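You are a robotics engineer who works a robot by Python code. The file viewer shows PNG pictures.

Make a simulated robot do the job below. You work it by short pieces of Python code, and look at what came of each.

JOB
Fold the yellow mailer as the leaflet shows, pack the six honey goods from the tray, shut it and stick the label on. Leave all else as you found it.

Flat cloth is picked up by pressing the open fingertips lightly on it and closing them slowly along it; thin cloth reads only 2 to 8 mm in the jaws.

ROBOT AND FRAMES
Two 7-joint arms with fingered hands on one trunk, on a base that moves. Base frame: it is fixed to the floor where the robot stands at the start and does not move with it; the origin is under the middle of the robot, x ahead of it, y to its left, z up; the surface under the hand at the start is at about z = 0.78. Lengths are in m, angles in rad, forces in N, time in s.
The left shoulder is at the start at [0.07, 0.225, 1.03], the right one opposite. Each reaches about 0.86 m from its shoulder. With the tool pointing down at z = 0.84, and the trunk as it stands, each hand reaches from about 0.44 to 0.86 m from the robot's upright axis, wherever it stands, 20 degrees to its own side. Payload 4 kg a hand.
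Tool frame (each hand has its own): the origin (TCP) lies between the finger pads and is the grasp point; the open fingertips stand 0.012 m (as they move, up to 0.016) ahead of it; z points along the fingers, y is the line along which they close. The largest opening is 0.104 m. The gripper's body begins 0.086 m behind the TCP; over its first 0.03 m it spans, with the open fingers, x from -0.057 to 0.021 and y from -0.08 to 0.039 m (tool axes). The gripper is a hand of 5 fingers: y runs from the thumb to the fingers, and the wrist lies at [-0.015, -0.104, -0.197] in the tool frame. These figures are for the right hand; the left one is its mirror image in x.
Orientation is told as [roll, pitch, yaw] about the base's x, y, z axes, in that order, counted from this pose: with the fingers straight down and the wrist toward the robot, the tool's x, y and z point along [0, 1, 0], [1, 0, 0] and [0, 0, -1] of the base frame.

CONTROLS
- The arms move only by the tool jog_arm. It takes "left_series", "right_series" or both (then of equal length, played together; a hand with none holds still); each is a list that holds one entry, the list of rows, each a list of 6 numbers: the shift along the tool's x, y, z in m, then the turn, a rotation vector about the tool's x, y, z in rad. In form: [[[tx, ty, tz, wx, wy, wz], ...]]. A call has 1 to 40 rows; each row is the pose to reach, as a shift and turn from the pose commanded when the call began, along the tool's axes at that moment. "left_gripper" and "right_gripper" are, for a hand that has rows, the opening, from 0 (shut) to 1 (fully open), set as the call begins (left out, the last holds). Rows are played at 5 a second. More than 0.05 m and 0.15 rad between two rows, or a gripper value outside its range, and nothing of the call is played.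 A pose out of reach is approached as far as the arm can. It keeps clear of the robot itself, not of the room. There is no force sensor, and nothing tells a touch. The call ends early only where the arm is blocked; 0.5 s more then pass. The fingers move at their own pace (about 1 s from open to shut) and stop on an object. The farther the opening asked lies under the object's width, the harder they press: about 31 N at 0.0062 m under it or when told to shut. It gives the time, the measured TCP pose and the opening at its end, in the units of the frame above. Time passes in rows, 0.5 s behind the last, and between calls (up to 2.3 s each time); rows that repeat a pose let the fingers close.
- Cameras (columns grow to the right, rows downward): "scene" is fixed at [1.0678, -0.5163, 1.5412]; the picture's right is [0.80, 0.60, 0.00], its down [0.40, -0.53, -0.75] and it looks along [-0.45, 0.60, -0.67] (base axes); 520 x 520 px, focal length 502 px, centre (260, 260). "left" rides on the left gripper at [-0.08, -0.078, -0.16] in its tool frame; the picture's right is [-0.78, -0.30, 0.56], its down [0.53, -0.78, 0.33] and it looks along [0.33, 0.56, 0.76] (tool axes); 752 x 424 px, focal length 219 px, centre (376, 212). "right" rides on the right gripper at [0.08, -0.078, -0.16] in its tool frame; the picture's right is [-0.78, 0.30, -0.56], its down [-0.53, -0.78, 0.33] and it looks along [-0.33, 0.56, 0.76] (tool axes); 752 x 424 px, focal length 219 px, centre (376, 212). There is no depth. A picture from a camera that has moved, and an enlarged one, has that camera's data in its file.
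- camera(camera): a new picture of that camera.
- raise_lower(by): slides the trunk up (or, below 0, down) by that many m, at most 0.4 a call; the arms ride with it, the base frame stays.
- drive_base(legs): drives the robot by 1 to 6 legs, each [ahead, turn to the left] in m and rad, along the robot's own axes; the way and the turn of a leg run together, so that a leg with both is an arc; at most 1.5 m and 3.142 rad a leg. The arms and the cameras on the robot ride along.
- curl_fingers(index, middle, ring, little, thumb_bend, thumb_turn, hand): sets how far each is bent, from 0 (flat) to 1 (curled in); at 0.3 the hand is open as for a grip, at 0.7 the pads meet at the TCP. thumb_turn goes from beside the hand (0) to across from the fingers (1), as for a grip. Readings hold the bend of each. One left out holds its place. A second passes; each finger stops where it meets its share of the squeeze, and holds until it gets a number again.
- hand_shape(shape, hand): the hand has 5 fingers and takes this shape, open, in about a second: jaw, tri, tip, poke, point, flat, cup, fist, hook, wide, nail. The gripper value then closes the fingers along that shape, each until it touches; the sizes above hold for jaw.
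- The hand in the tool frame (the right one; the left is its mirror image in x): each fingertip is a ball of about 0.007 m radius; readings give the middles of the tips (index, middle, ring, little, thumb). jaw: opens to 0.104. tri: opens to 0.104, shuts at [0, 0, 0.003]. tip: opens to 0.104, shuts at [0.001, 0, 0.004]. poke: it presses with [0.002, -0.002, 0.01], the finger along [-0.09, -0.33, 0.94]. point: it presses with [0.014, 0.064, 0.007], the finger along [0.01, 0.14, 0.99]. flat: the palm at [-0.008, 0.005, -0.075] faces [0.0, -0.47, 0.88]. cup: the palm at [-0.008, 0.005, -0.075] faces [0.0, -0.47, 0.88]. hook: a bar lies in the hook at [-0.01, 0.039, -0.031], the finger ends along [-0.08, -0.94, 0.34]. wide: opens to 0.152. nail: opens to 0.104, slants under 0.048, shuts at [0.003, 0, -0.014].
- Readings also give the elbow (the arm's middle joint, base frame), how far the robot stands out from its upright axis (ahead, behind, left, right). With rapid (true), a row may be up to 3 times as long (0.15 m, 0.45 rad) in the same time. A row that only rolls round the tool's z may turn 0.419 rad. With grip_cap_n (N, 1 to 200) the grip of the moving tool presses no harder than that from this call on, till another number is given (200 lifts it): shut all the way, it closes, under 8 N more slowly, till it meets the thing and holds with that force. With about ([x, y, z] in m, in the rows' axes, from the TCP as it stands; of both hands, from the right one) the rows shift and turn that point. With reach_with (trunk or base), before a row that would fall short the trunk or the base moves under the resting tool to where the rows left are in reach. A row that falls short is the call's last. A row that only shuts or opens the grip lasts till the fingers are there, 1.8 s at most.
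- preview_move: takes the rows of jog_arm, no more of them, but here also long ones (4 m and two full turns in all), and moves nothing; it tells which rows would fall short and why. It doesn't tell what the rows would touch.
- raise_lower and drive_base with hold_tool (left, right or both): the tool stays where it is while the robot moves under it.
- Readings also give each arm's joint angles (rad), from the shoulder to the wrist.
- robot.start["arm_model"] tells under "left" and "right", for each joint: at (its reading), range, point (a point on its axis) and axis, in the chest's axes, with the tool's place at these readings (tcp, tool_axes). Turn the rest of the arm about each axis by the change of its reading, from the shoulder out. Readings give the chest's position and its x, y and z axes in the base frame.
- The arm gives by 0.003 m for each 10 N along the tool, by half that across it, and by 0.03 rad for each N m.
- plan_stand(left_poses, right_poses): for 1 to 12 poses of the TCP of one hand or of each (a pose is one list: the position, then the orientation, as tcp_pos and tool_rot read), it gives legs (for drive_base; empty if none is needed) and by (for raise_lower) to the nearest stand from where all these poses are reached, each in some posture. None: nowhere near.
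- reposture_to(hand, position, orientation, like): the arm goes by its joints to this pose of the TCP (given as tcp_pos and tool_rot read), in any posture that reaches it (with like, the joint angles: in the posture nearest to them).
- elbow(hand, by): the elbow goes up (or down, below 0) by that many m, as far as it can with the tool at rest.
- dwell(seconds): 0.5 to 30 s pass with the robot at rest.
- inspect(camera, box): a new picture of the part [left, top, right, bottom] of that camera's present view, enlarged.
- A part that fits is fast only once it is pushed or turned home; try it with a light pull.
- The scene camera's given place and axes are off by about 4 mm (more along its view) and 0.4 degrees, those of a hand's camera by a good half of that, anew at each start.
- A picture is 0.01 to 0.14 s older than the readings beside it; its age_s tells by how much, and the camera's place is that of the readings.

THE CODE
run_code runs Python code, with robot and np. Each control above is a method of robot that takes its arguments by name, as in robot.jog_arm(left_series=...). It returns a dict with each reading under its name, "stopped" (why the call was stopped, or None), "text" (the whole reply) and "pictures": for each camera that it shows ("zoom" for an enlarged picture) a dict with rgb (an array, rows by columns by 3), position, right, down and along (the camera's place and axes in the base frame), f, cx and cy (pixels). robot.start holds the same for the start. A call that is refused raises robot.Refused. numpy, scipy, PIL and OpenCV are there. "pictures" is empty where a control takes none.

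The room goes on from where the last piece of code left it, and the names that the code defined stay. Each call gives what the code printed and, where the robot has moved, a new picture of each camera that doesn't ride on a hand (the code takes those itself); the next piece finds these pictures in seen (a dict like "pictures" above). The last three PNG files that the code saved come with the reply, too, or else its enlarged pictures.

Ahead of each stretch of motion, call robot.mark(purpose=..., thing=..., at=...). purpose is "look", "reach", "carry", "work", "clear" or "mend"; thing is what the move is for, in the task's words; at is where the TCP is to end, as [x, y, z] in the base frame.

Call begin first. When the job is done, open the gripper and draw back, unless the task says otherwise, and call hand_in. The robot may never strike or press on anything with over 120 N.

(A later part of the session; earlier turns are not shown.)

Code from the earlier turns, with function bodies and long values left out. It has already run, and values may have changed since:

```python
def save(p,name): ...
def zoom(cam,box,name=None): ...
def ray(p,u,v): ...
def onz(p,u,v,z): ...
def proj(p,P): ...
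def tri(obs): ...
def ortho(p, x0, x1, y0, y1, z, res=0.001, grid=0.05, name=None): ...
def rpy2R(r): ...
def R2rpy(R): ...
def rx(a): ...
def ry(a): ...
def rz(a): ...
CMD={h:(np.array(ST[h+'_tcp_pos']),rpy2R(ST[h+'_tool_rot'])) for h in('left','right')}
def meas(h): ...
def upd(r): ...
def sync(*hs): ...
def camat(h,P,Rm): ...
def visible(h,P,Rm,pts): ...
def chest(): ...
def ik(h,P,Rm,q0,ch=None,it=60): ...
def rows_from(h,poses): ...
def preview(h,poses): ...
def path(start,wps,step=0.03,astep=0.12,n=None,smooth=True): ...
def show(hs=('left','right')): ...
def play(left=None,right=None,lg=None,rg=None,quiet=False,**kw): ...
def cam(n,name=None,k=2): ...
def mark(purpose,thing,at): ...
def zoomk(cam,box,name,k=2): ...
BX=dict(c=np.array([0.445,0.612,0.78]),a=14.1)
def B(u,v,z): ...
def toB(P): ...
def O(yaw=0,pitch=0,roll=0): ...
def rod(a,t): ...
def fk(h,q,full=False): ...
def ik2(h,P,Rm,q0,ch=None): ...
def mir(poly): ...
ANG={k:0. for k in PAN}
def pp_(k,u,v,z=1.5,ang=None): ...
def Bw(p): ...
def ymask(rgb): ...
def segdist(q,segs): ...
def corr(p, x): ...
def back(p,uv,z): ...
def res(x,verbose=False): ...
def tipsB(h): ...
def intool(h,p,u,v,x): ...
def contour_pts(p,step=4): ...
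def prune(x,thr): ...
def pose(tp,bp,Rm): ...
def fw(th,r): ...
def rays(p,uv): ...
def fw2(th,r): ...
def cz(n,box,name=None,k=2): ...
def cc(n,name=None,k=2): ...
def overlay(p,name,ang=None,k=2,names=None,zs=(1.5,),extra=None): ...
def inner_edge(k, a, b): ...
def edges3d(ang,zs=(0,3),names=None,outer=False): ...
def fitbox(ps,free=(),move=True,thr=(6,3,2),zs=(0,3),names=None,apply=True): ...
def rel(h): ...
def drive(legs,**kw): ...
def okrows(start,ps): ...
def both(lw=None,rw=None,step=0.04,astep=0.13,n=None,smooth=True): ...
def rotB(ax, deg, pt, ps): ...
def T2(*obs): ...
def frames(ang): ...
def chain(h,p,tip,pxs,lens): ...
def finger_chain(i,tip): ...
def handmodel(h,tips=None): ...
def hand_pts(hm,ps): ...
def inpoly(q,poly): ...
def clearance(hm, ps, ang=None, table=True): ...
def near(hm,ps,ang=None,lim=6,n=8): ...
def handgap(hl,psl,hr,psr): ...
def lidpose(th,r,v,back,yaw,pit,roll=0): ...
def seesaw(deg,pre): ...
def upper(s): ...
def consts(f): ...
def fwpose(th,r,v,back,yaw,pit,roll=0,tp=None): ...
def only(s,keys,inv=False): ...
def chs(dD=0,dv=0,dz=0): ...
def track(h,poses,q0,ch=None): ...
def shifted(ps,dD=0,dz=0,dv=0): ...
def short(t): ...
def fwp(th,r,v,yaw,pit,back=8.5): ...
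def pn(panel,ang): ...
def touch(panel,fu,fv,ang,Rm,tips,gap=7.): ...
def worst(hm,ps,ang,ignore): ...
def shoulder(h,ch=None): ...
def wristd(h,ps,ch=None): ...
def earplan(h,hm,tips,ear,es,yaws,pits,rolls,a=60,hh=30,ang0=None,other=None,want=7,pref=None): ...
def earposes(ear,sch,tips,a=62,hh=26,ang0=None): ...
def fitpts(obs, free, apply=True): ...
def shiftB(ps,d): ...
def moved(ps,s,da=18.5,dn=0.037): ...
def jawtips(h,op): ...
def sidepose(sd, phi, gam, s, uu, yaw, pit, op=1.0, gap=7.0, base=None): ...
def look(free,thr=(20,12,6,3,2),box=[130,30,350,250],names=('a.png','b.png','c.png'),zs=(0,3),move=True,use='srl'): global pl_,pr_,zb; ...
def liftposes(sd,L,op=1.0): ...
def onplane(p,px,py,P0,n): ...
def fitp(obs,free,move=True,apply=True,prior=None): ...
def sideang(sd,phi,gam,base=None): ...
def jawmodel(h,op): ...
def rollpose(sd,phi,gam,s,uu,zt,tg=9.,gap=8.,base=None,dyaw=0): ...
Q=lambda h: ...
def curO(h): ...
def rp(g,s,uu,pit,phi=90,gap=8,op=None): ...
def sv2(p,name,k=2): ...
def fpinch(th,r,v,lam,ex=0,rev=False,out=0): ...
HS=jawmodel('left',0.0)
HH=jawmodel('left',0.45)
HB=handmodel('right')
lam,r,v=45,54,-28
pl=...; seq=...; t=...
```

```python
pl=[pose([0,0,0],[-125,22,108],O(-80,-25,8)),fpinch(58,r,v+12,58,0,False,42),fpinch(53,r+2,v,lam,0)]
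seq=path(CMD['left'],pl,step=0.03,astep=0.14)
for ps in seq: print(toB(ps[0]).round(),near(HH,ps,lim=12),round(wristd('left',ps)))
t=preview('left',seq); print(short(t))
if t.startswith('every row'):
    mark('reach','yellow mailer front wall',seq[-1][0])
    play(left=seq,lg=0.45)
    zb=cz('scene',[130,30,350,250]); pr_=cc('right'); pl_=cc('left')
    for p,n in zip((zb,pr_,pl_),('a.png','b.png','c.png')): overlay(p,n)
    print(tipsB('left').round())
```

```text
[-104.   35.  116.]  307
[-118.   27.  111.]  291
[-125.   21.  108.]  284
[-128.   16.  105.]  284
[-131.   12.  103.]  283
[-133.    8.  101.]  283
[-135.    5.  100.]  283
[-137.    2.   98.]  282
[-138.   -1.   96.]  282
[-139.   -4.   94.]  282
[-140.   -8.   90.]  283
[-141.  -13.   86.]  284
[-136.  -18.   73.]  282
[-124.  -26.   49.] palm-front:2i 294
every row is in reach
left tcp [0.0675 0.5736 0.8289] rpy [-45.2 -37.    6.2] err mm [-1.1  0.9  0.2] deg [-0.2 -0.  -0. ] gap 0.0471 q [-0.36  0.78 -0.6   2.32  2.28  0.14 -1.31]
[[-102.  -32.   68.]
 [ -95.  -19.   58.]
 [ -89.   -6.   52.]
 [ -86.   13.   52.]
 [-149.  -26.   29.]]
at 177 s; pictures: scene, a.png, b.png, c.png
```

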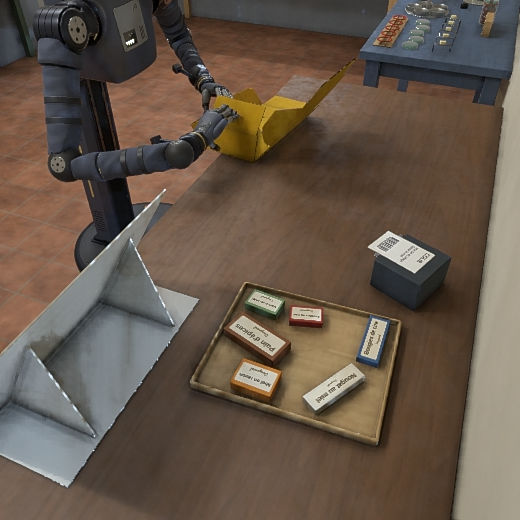

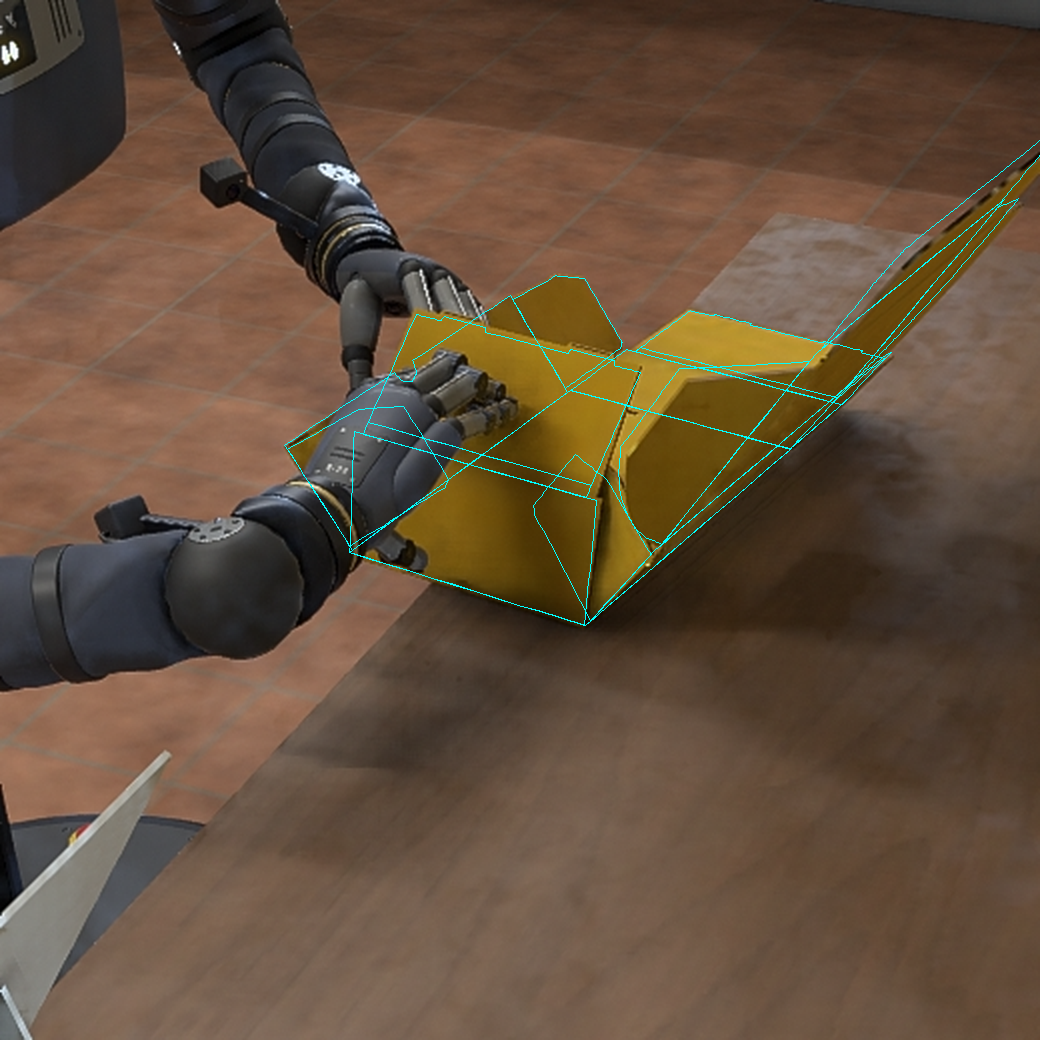

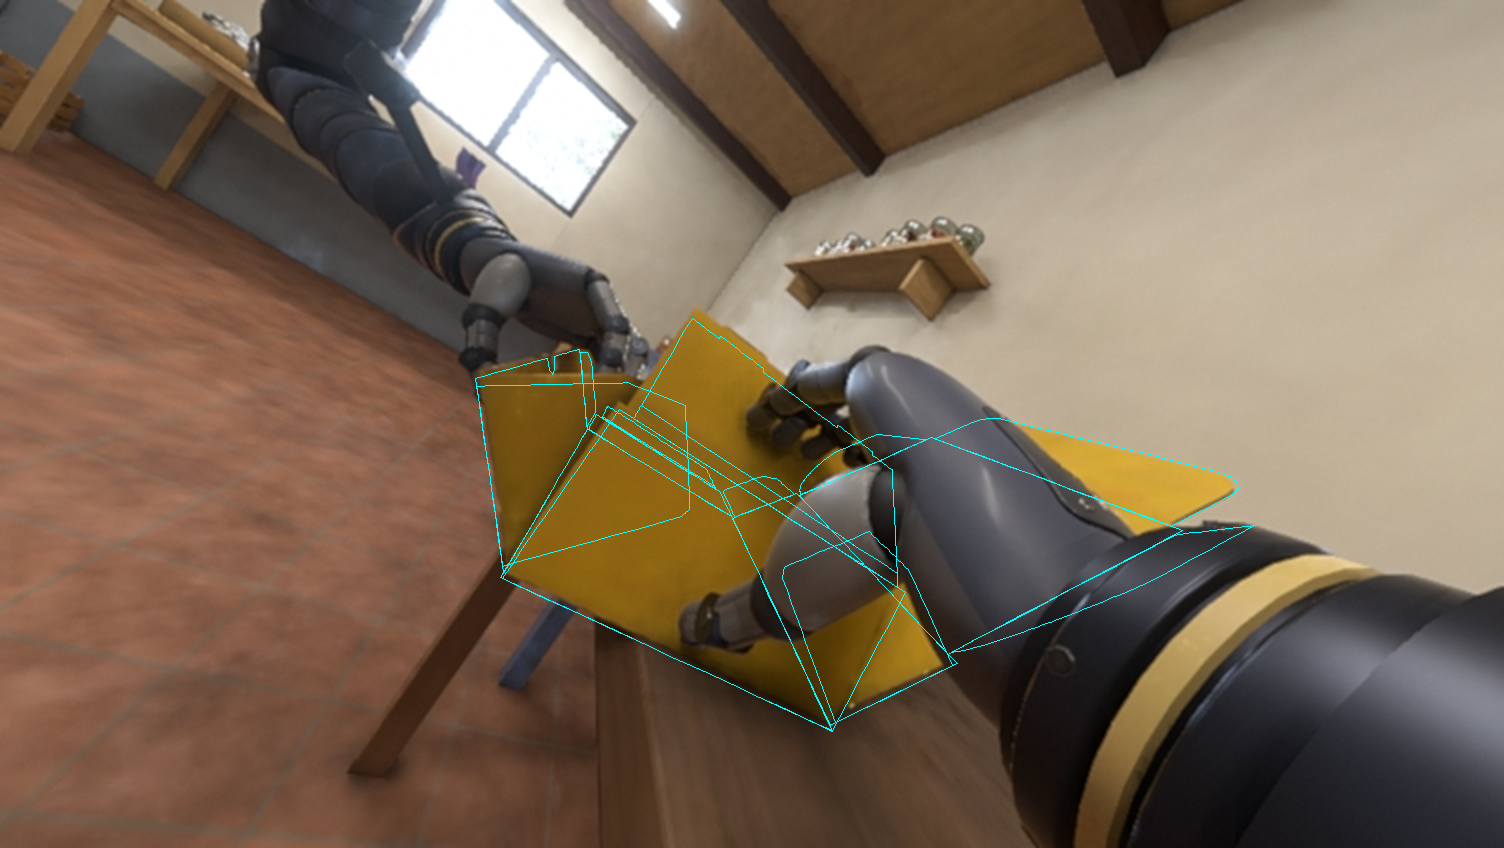

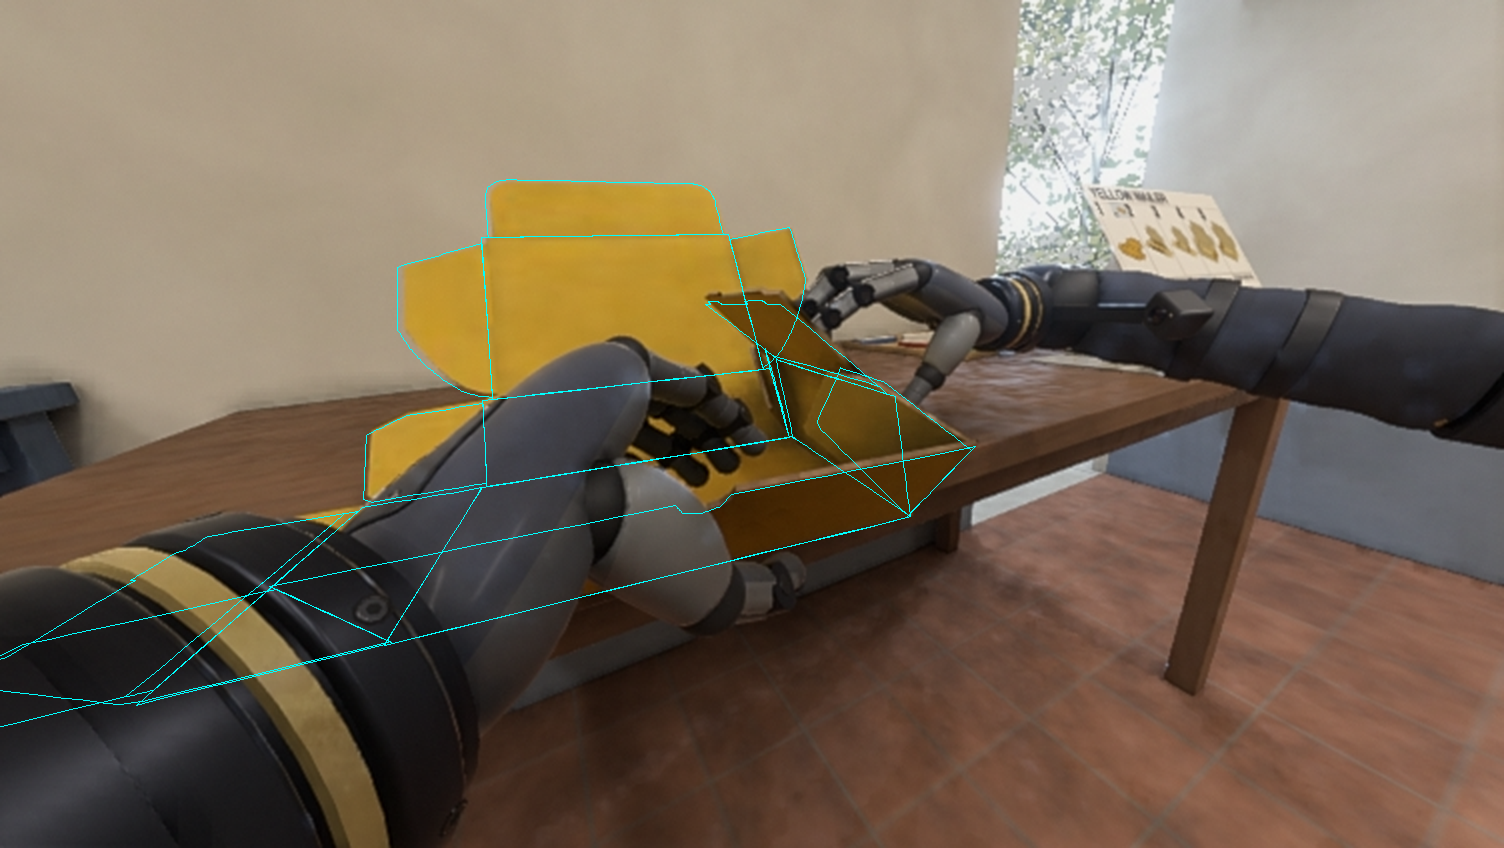

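```python
r=56
seq=[CMD['left']]*3+[fpinch(th,r,v,lam,ex) for th,ex in zip(np.linspace(53,90,8)[1:],np.linspace(0,6,8)[1:])]
Bt=rp(72,35,-11,-52,gap=8.5)
Rr=[CMD['right']]*6+path(CMD['right'],[Bt],n=4)
print(toB(Bt[0])-toB(CMD['right'][0]),okrows(CMD['left'],seq))
t=preview('left',seq); print(short(t))
if t.startswith('every row'):
    mark('work','yellow mailer front wall',seq[-1][0])
    play(left=seq,right=Rr,lg=0.0)
    ANG.update(sideang('R',90,72)); ANG.update(front=90,earFR=90,earBR=115,back=52)
    zb=cz('scene',[130,30,350,250]); pr_=cc('right'); pl_=cc('left')
    for p,n in zip((zb,pr_,pl_),('a.png','b.png','c.png')): overlay(p,n)
    print(tipsB('left').round(),tipsB('right').round())
```

```text
[-0.4697  1.4621 -3.5417] True
every row is in reach
left tcp [0.1028 0.5795 0.8405] rpy [-45.1   4.8   6.2] err mm [-0.5  3.  -0.8] deg [-0.  -1.3  0.1] gap 0.0001 q [ 1.85  0.72 -2.56  2.36  2.85  0.59 -0.16]
right tcp [0.1823 0.4805 0.8477] rpy [ -0.1 -52.1  96.1] err mm [1.2 0.3 0.4] deg [ 0.1 -0.  -0.1] gap 0.0843 q [ 0.08  0.49 -0.21  1.82 -1.17  1.13  1.8 ]
[[ -90.  -29.   62.]
 [ -87.  -19.   50.]
 [ -85.   -4.   41.]
 [ -87.   15.   39.]
 [-101.  -24.   59.]] [[ -26.  -96.  104.]
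 [ -10.  -96.  104.]
 [   7.  -99.  106.]
 [  22. -112.  114.]
 [ -20. -157.   27.]]
at 182 s; pictures: scene, a.png, b.png, c.png
```

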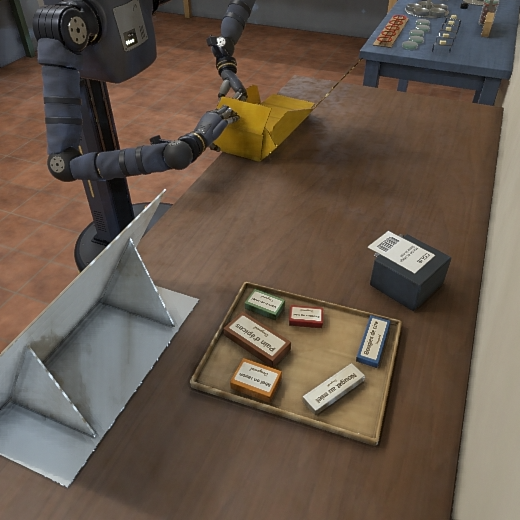

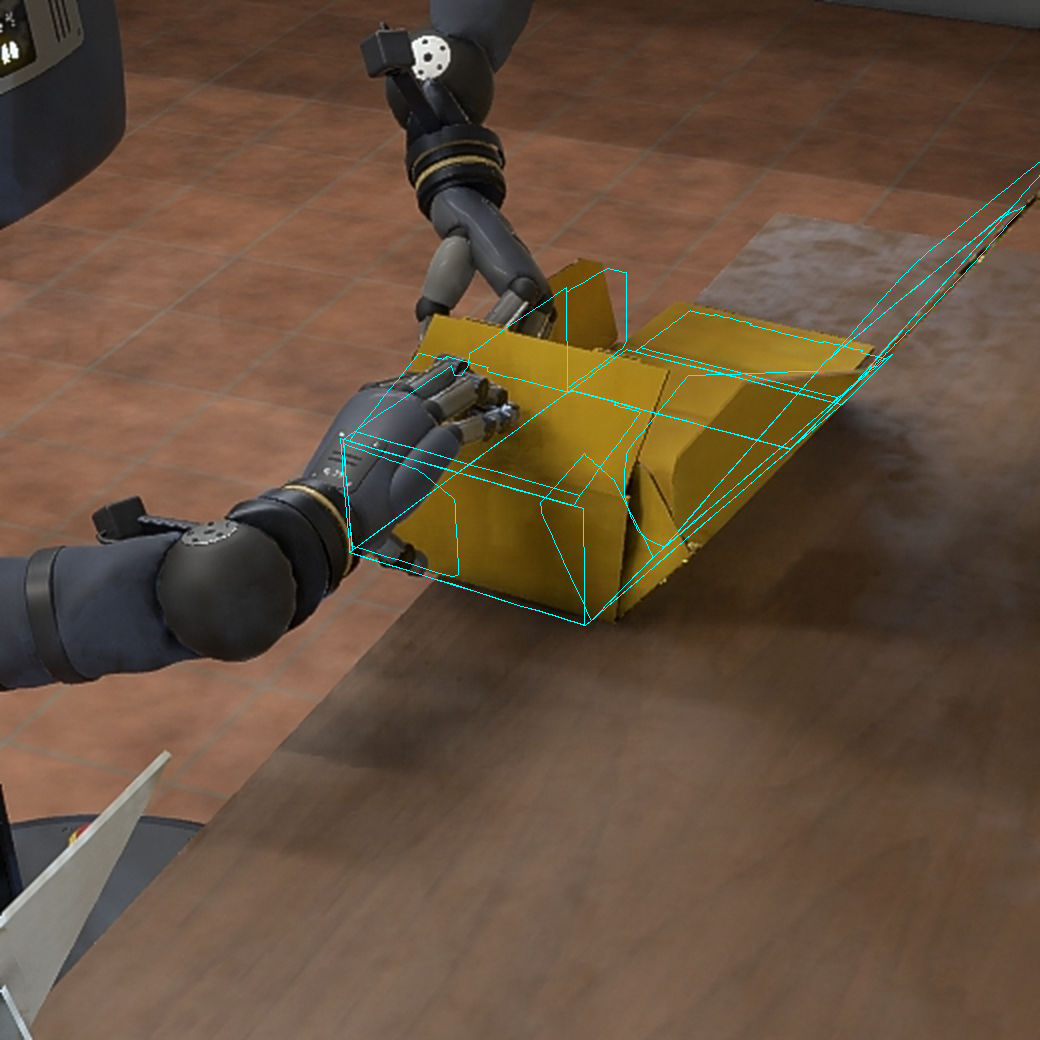

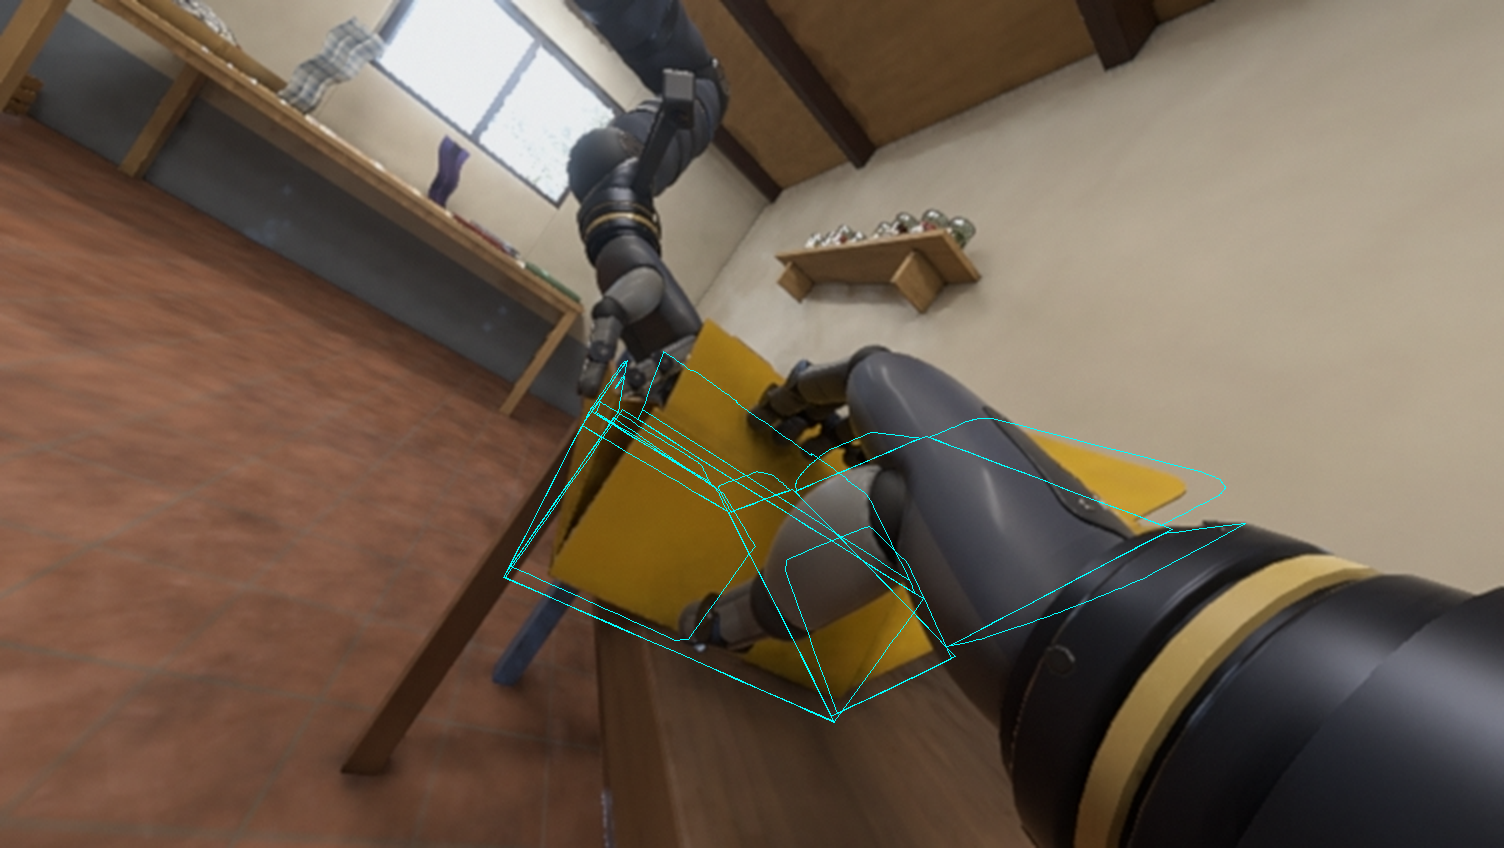

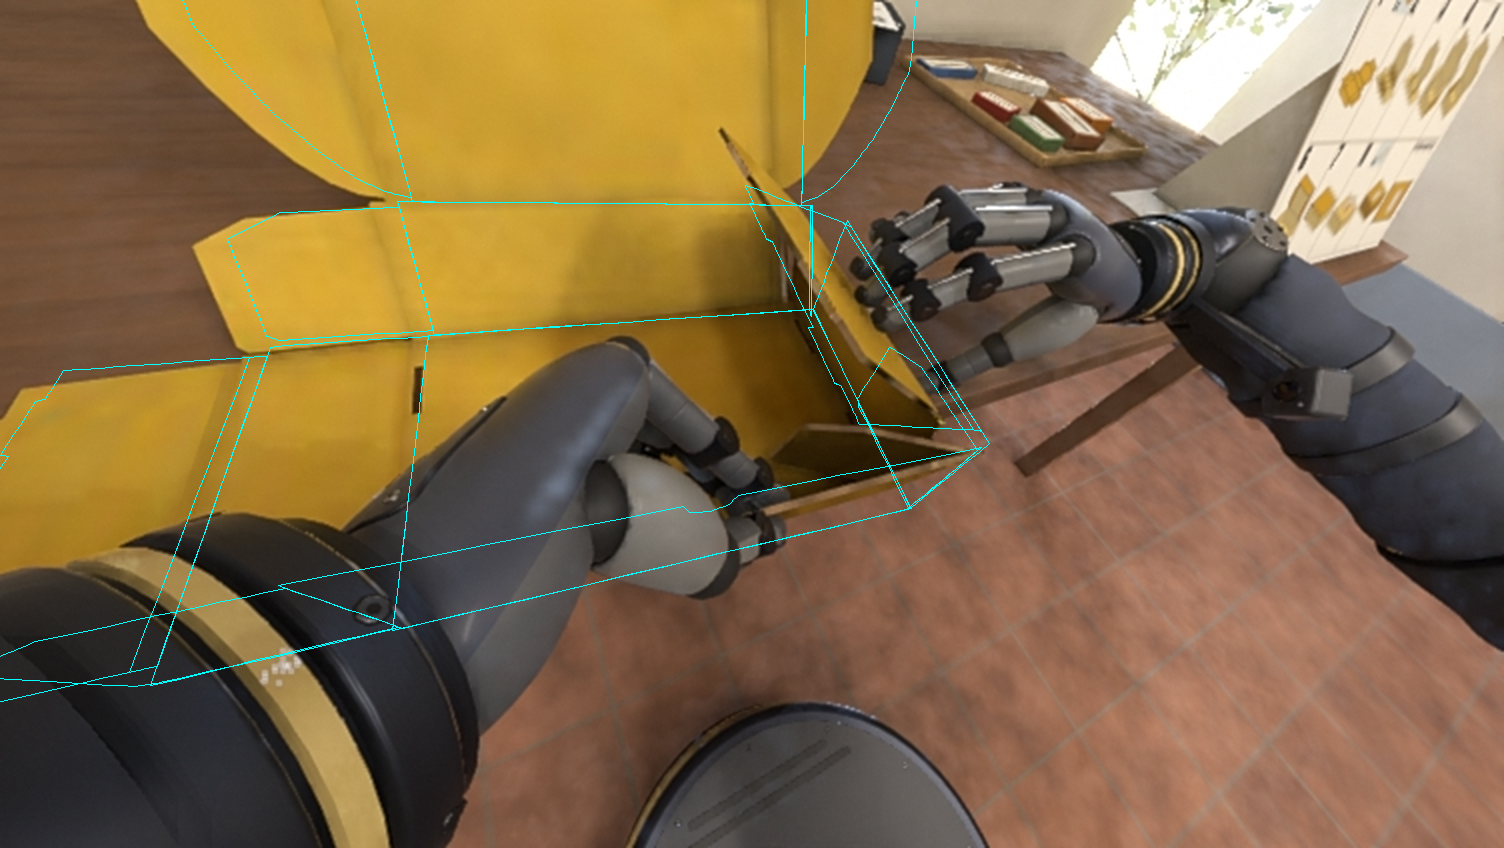

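```python
obs=[(pr_,'outR',-88,-134,1,549,579),(pr_,'outR',-88,-212,0,651,408),(pr_,'inR',-80,-295,0,708,319),(pr_,'outR',88,-134,1,833,695),
(pl_,'front',-164,-130,2,975,455),(pl_,'inR',80,-295,1.5,722,130),(pl_,'outR',-87,-212,1.5,941,424),(pl_,'inL',80,295,3,22,389),(pl_,'base',88,131,3,409,338),
(zb,'outR',88,-134,1,617,621),(zb,'outR',88,-212,0,629,497),(zb,'inR',80,-295,0,668,371),(zb,'inR',-80,-295,0,436,315),(zb,'inL',-80,295,2,676,304)]
ANG.update(sideang('R',97,50),front=75)
fitp(obs,['outR','gamR','front','tilt','roll'],apply=False)
fitp(obs,['outR','gamR','front'])
fitbox([zb,pr_,pl_],free=['front','back','lid','dustR'],thr=(8,5,3),move=False)
fitpts([(pl_,'earFR',-145,-212,808,427)],['earFR'])
for p,n in zip((zb,pr_,pl_),('a.png','b.png','c.png')): overlay(p,n)
print(BX,tipsB('left').round(), tipsB('right').round())
```

```text
[ 4.4 10.3  2.9] {'outR': np.float64(99.6), 'gamR': np.float64(43.9), 'front': np.float64(76.8), 'tilt': np.float64(-1.1), 'roll': np.float64(0.4)} [[-3.0, -0.6], [0.4, 2.9], [-0.1, 2.4], [3.6, 7.1], [1.0, -0.4], [-1.1, -0.6], [1.3, -0.3], [-1.9, 1.4], [-0.6, 0.8], [-1.3, 0.2], [-1.2, 0.4], [-0.2, -1.3], [0.6, -2.1], [6.0, 0.9]]
[5.5 9.5 3.4] {'outR': np.float64(100.7), 'gamR': np.float64(42.3), 'front': np.float64(77.1)} [[-3.1, 3.7], [-1.0, 5.9], [-1.8, 3.4], [5.2, 7.8], [0.3, -0.1], [-0.3, -1.1], [0.0, 1.0], [-6.0, 0.4], [-1.2, -0.8], [0.4, 0.6], [-0.6, 0.2], [-1.3, -2.3], [-1.1, 0.3], [4.0, 0.9]]
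fit dxy,da [0. 0. 0.] {'front': 78.4, 'back': 48.7, 'lid': 5.0, 'dustR': 37.4} n [188, 56, 229] of [261, 163, 443] med 0.55
{'earFR': np.float64(153.6)} [-8.5 -1. ]
{'c': array([0.1946, 0.6212, 0.7802]), 'a': np.float64(9.505003854978092)} [[ -98.  -32.   62.]
 [ -95.  -22.   50.]
 [ -92.   -8.   41.]
 [ -93.   11.   39.]
 [-110.  -27.   59.]] [[ -39. -103.  104.]
 [ -22. -104.  104.]
 [  -5. -108.  106.]
 [   8. -122.  114.]
 [ -37. -164.   27.]]
at 182 s; pictures: a.png, b.png, c.png
```

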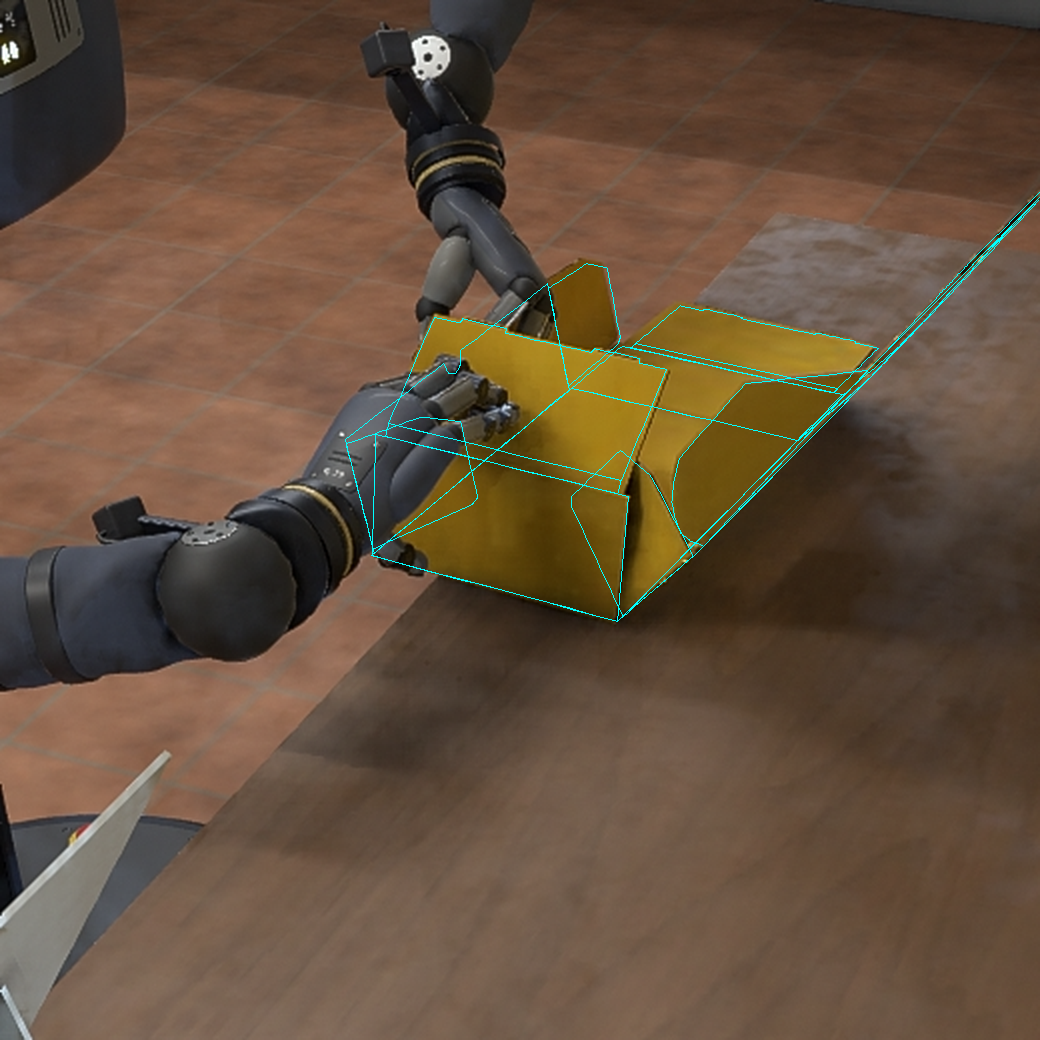

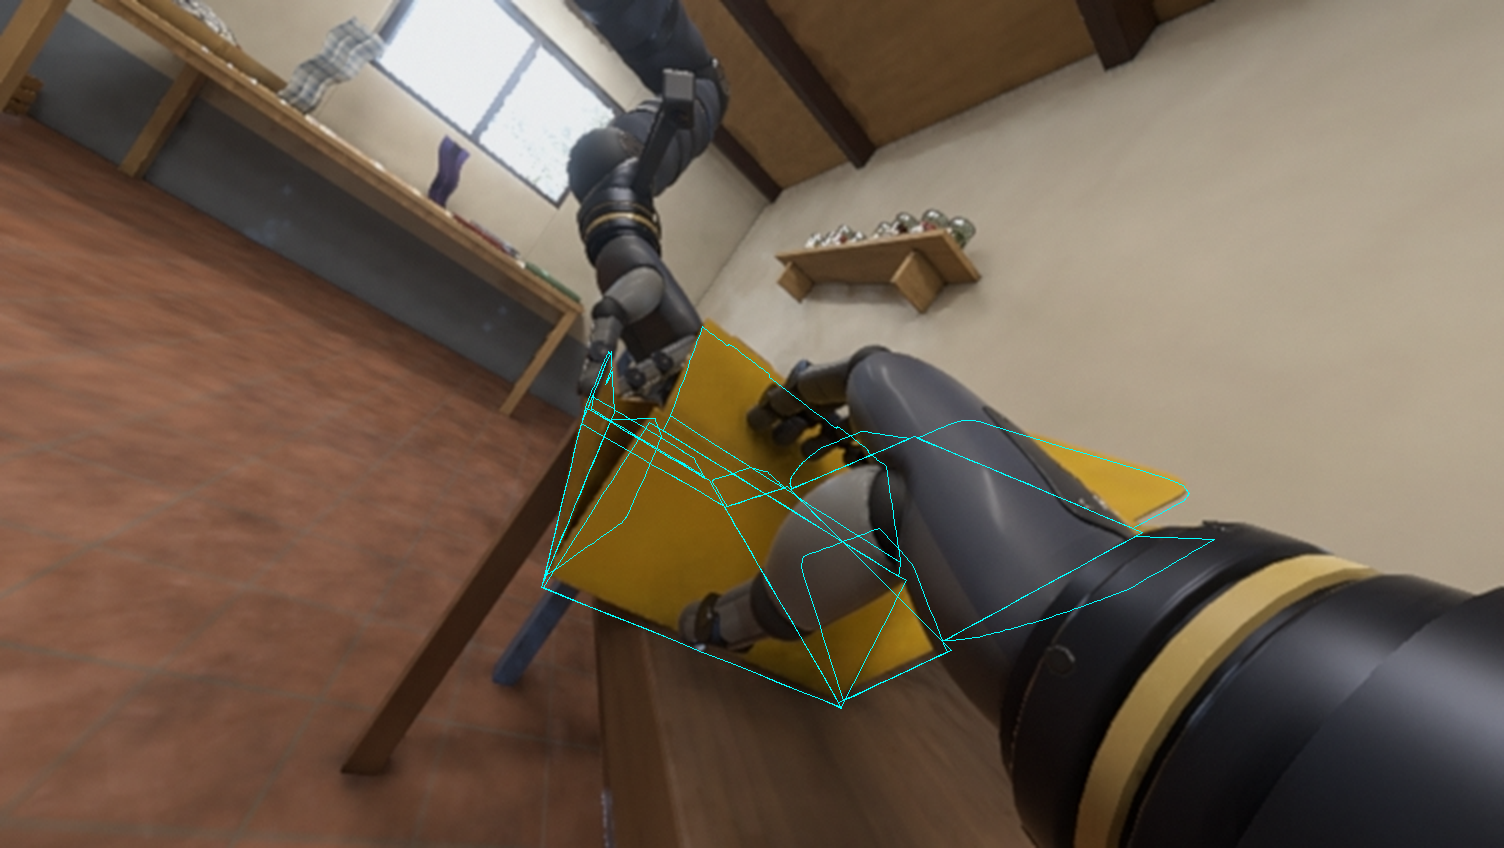

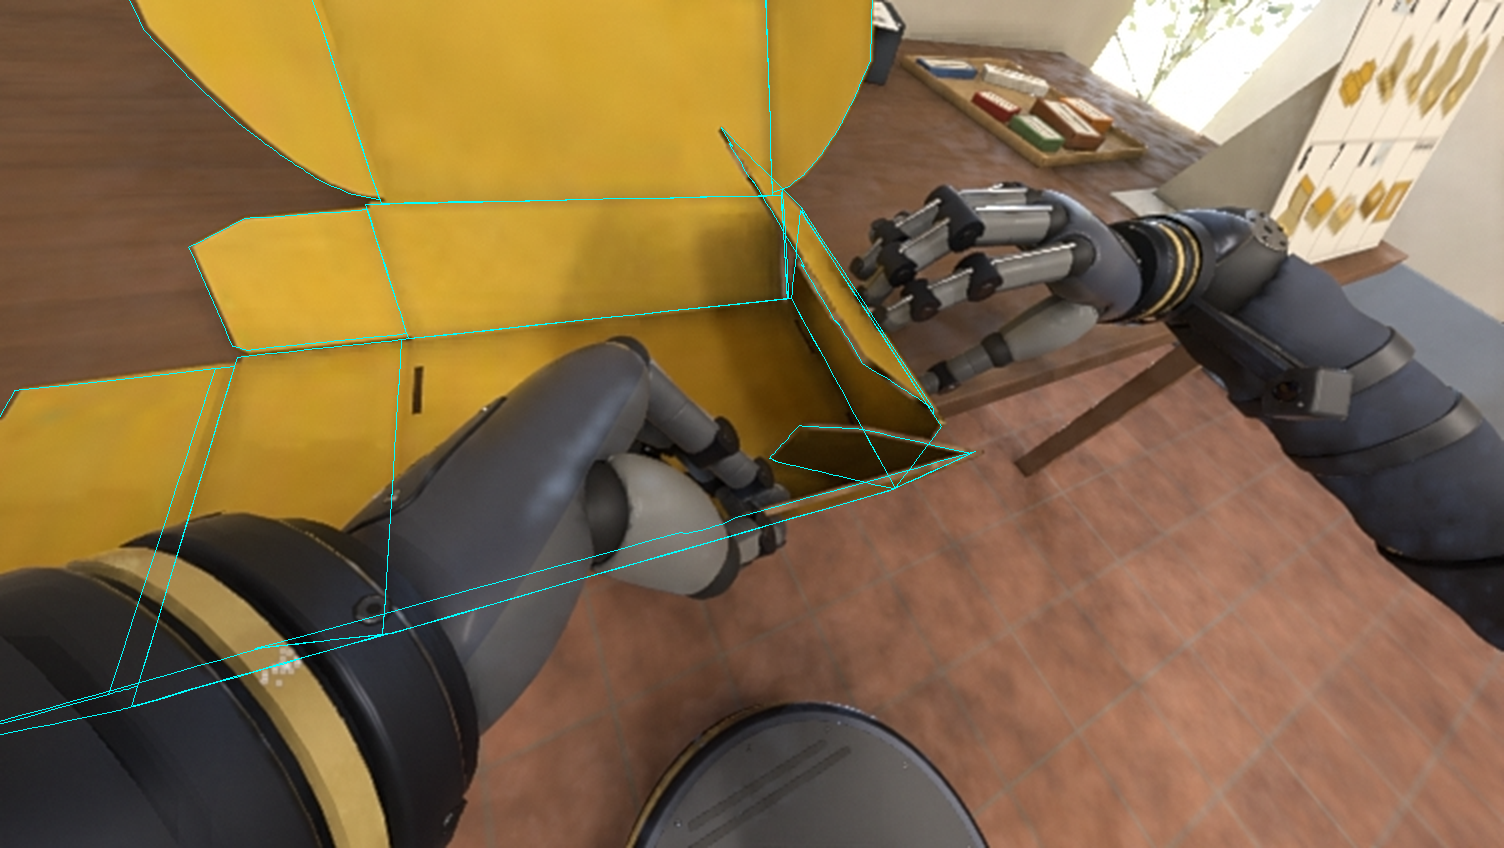

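```python
B0=CMD['right']
Rr=[shiftB(B0,d) for d in ([0,4,-3.5],[0,7,-7],[0,4,-7.3],[0,-1,-7],[0,-6,-6.5],[0,-11,-6])]
mark('work','yellow mailer right side wall',Rr[-1][0])
play(right=Rr)
ANG.update(sideang('R',89,74)); ANG.update(earFR=95)
zb=cz('scene',[130,30,350,250]); pr_=cc('right'); pl_=cc('left')
for p,n in zip((zb,pr_,pl_),('a.png','b.png','c.png')): overlay(p,n)
print(tipsB('left').round(),tipsB('right').round())
```

```text
right tcp [0.1839 0.4688 0.8435] rpy [ -0.3 -52.3  96.7] err mm [ 1.  -0.6  2.2] deg [ 0.3 -0.1  0.3] gap 0.0849 q [ 0.07  0.51 -0.2   1.8  -1.14  1.15  1.77]
[[ -96.  -36.   63.]
 [ -95.  -25.   52.]
 [ -93.   -9.   42.]
 [ -93.    8.   40.]
 [-108.  -31.   60.]] [[ -40. -115.  100.]
 [ -25. -115.  100.]
 [  -6. -120.  102.]
 [   8. -133.  110.]
 [ -37. -176.   23.]]
at 184 s; pictures: scene, a.png, b.png, c.png
```

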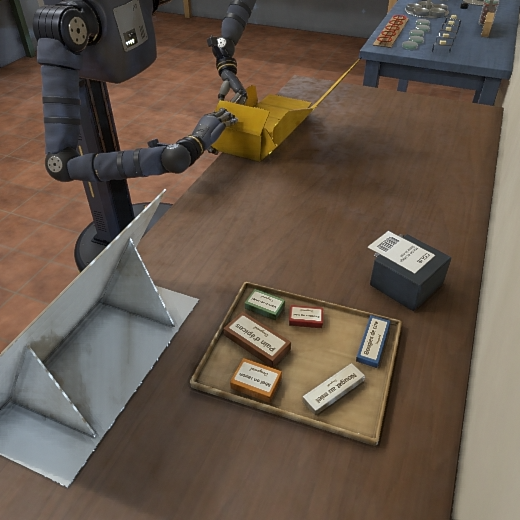

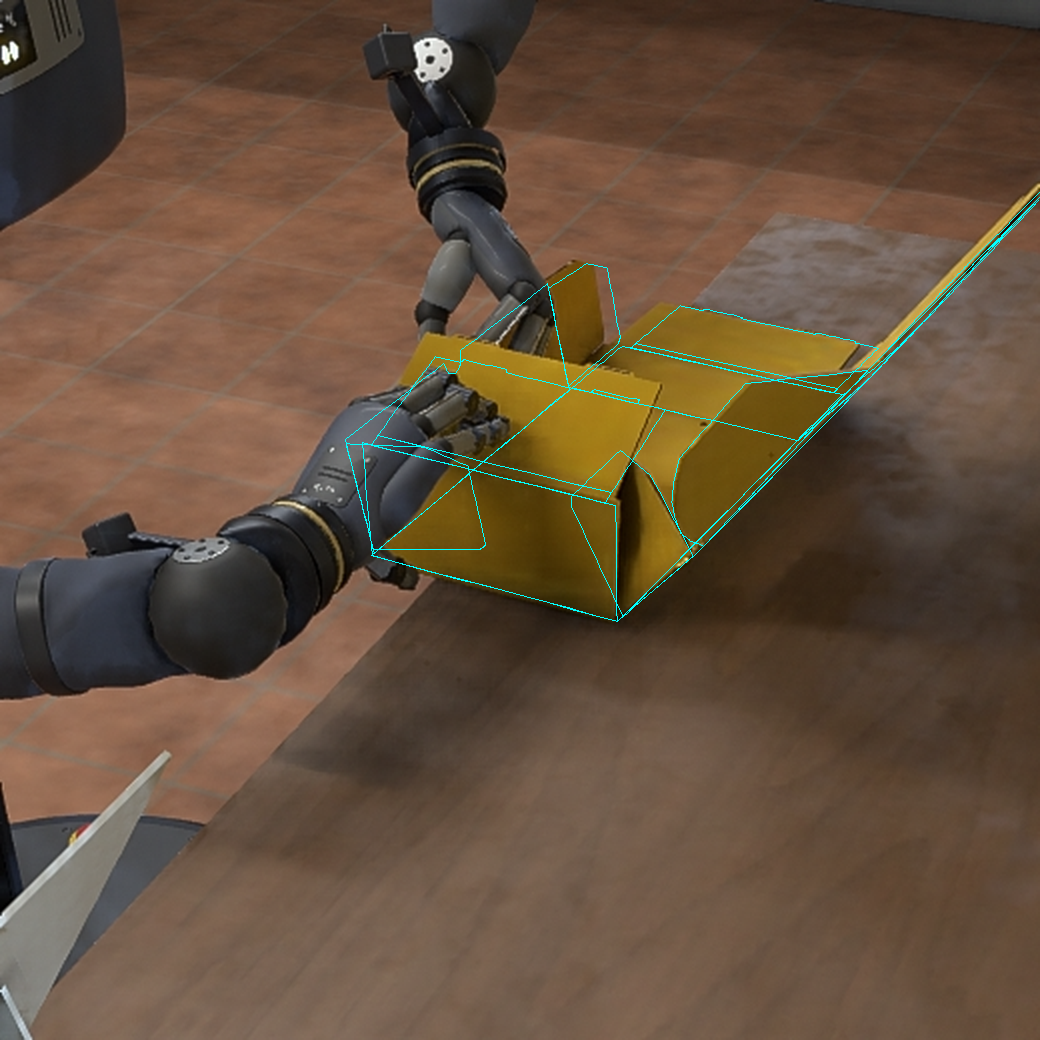

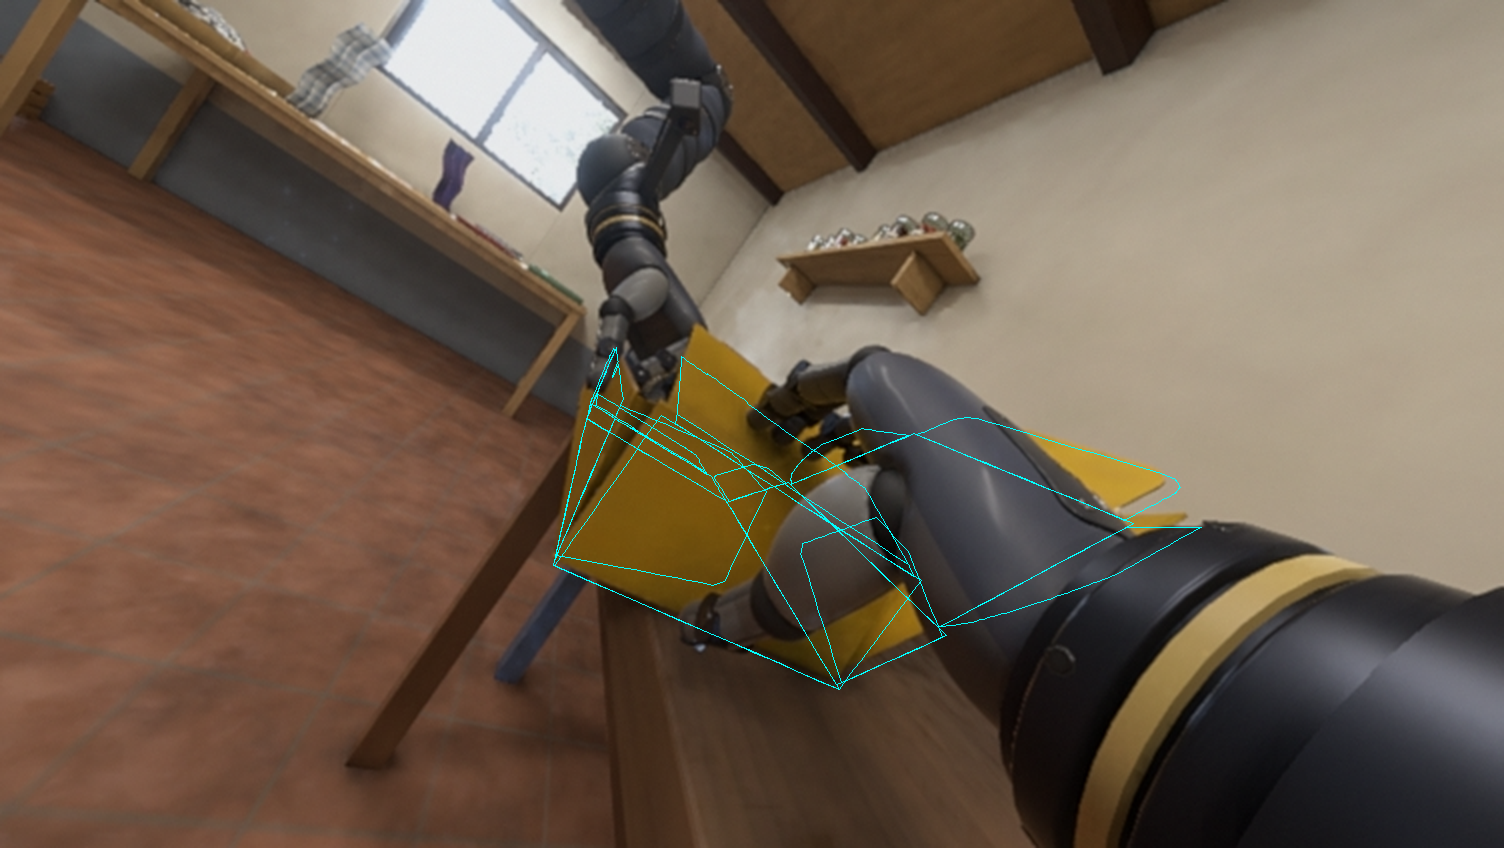

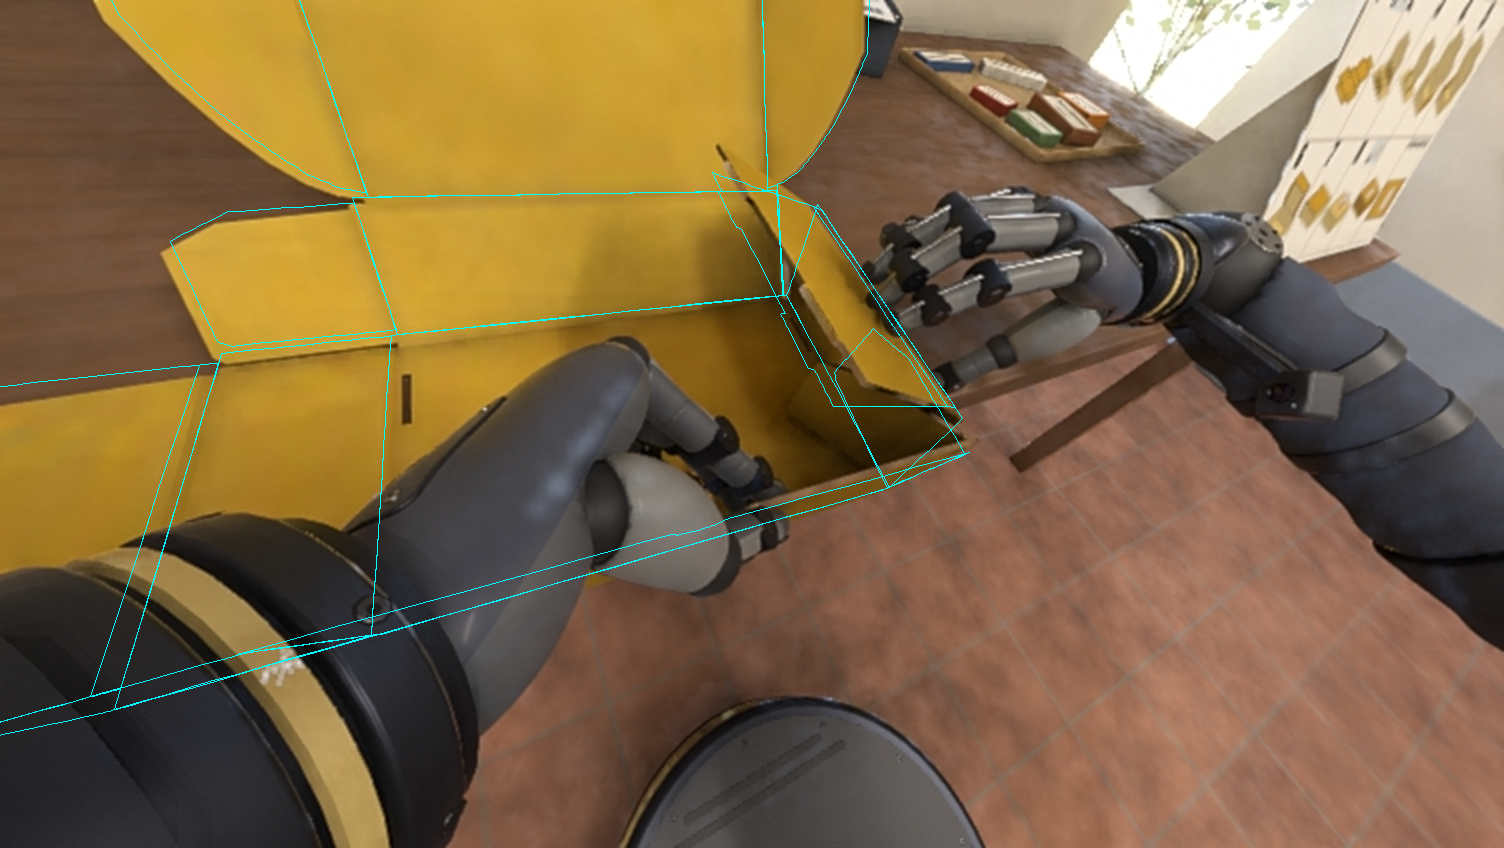

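```python
obs=[(pr_,'outR',-88,-134,1,559,562),(pr_,'inR',-80,-295,0,697,324),
(pl_,'front',-164,-130,2,968,444),(pl_,'inR',80,-295,1.5,718,147),(pl_,'inR',-80,-295,1.5,866,386),(pl_,'outR',87,212,3,221,361),(pl_,'base',88,131,3,398,345),
(zb,'outR',88,-134,1,618,622),(zb,'outR',88,-212,0,620,503),(zb,'inR',80,-295,0,661,383),(zb,'inR',-80,-295,0,427,334),(zb,'inL',-80,295,2,657,303)]
obs[5]=(pl_,'outL',87,212,3,221,361)
ANG.update(front=84)
fitp(obs,['outR','gamR','front','tilt','roll'],apply=False)
fitp(obs,['outR','gamR','front'])
fitbox([zb,pr_,pl_],free=['front','back','lid','dustR'],thr=(8,5,3),move=False)
z3=cz('left',[360,130,500,260]); ANG['earFR']=118
for p,n in zip((zb,z3,pl_),('a.png','b.png','c.png')): overlay(p,n)
sv2(z3,'b.png')
print(BX,tipsB('left').round(), tipsB('right').round()); show()
```

```text
[-4.4 -3.8  1.7] {'outR': np.float64(93.9), 'gamR': np.float64(59.3), 'front': np.float64(81.1), 'tilt': np.float64(-0.4), 'roll': np.float64(0.2)} [[-3.3, 3.3], [0.6, 3.6], [3.7, -1.1], [0.0, -0.3], [-0.6, -1.1], [-1.6, 4.3], [-0.6, -0.3], [-1.3, -0.2], [-0.1, -0.6], [-0.3, 0.4], [-0.5, -0.7], [3.5, 1.3]]
[-4.  -4.1  1.8] {'outR': np.float64(94.7), 'gamR': np.float64(57.9), 'front': np.float64(81.5)} [[-3.6, 4.9], [0.1, 3.8], [3.3, -1.1], [0.1, -0.7], [-0.5, -0.5], [-2.1, 3.5], [-0.6, -1.0], [-0.9, 0.3], [0.2, -0.6], [-0.5, -0.2], [-0.9, -0.2], [3.2, 1.2]]
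fit dxy,da [0. 0. 0.] {'front': 83.2, 'back': 49.2, 'lid': 4.0, 'dustR': 37.3} n [231, 102, 236] of [280, 203, 451] med 0.57
{'c': array([0.1906, 0.6171, 0.7802]), 'a': np.float64(11.300761052534867)} [[ -92.  -30.   63.]
 [ -91.  -19.   52.]
 [ -88.   -3.   42.]
 [ -88.   14.   40.]
 [-104.  -25.   60.]] [[ -39. -110.  100.]
 [ -24. -111.  100.]
 [  -5. -116.  102.]
 [   8. -130.  110.]
 [ -38. -172.   23.]]
left tcp [0.1039 0.5765 0.8411] rpy [-45.5   5.6   6.2] err mm [ 0.6  0.  -0.2] deg [-0.4 -0.5  0.1] gap 0.0001 q [ 1.84  0.72 -2.56  2.35  2.86  0.58 -0.16]
right tcp [0.1839 0.4688 0.8435] rpy [ -0.3 -52.3  96.7] err mm [ 1.  -0.6  2.2] deg [ 0.3 -0.1  0.3] gap 0.0849 q [ 0.07  0.51 -0.2   1.8  -1.14  1.15  1.77]
at 184 s; pictures: a.png, c.png, b.png
```

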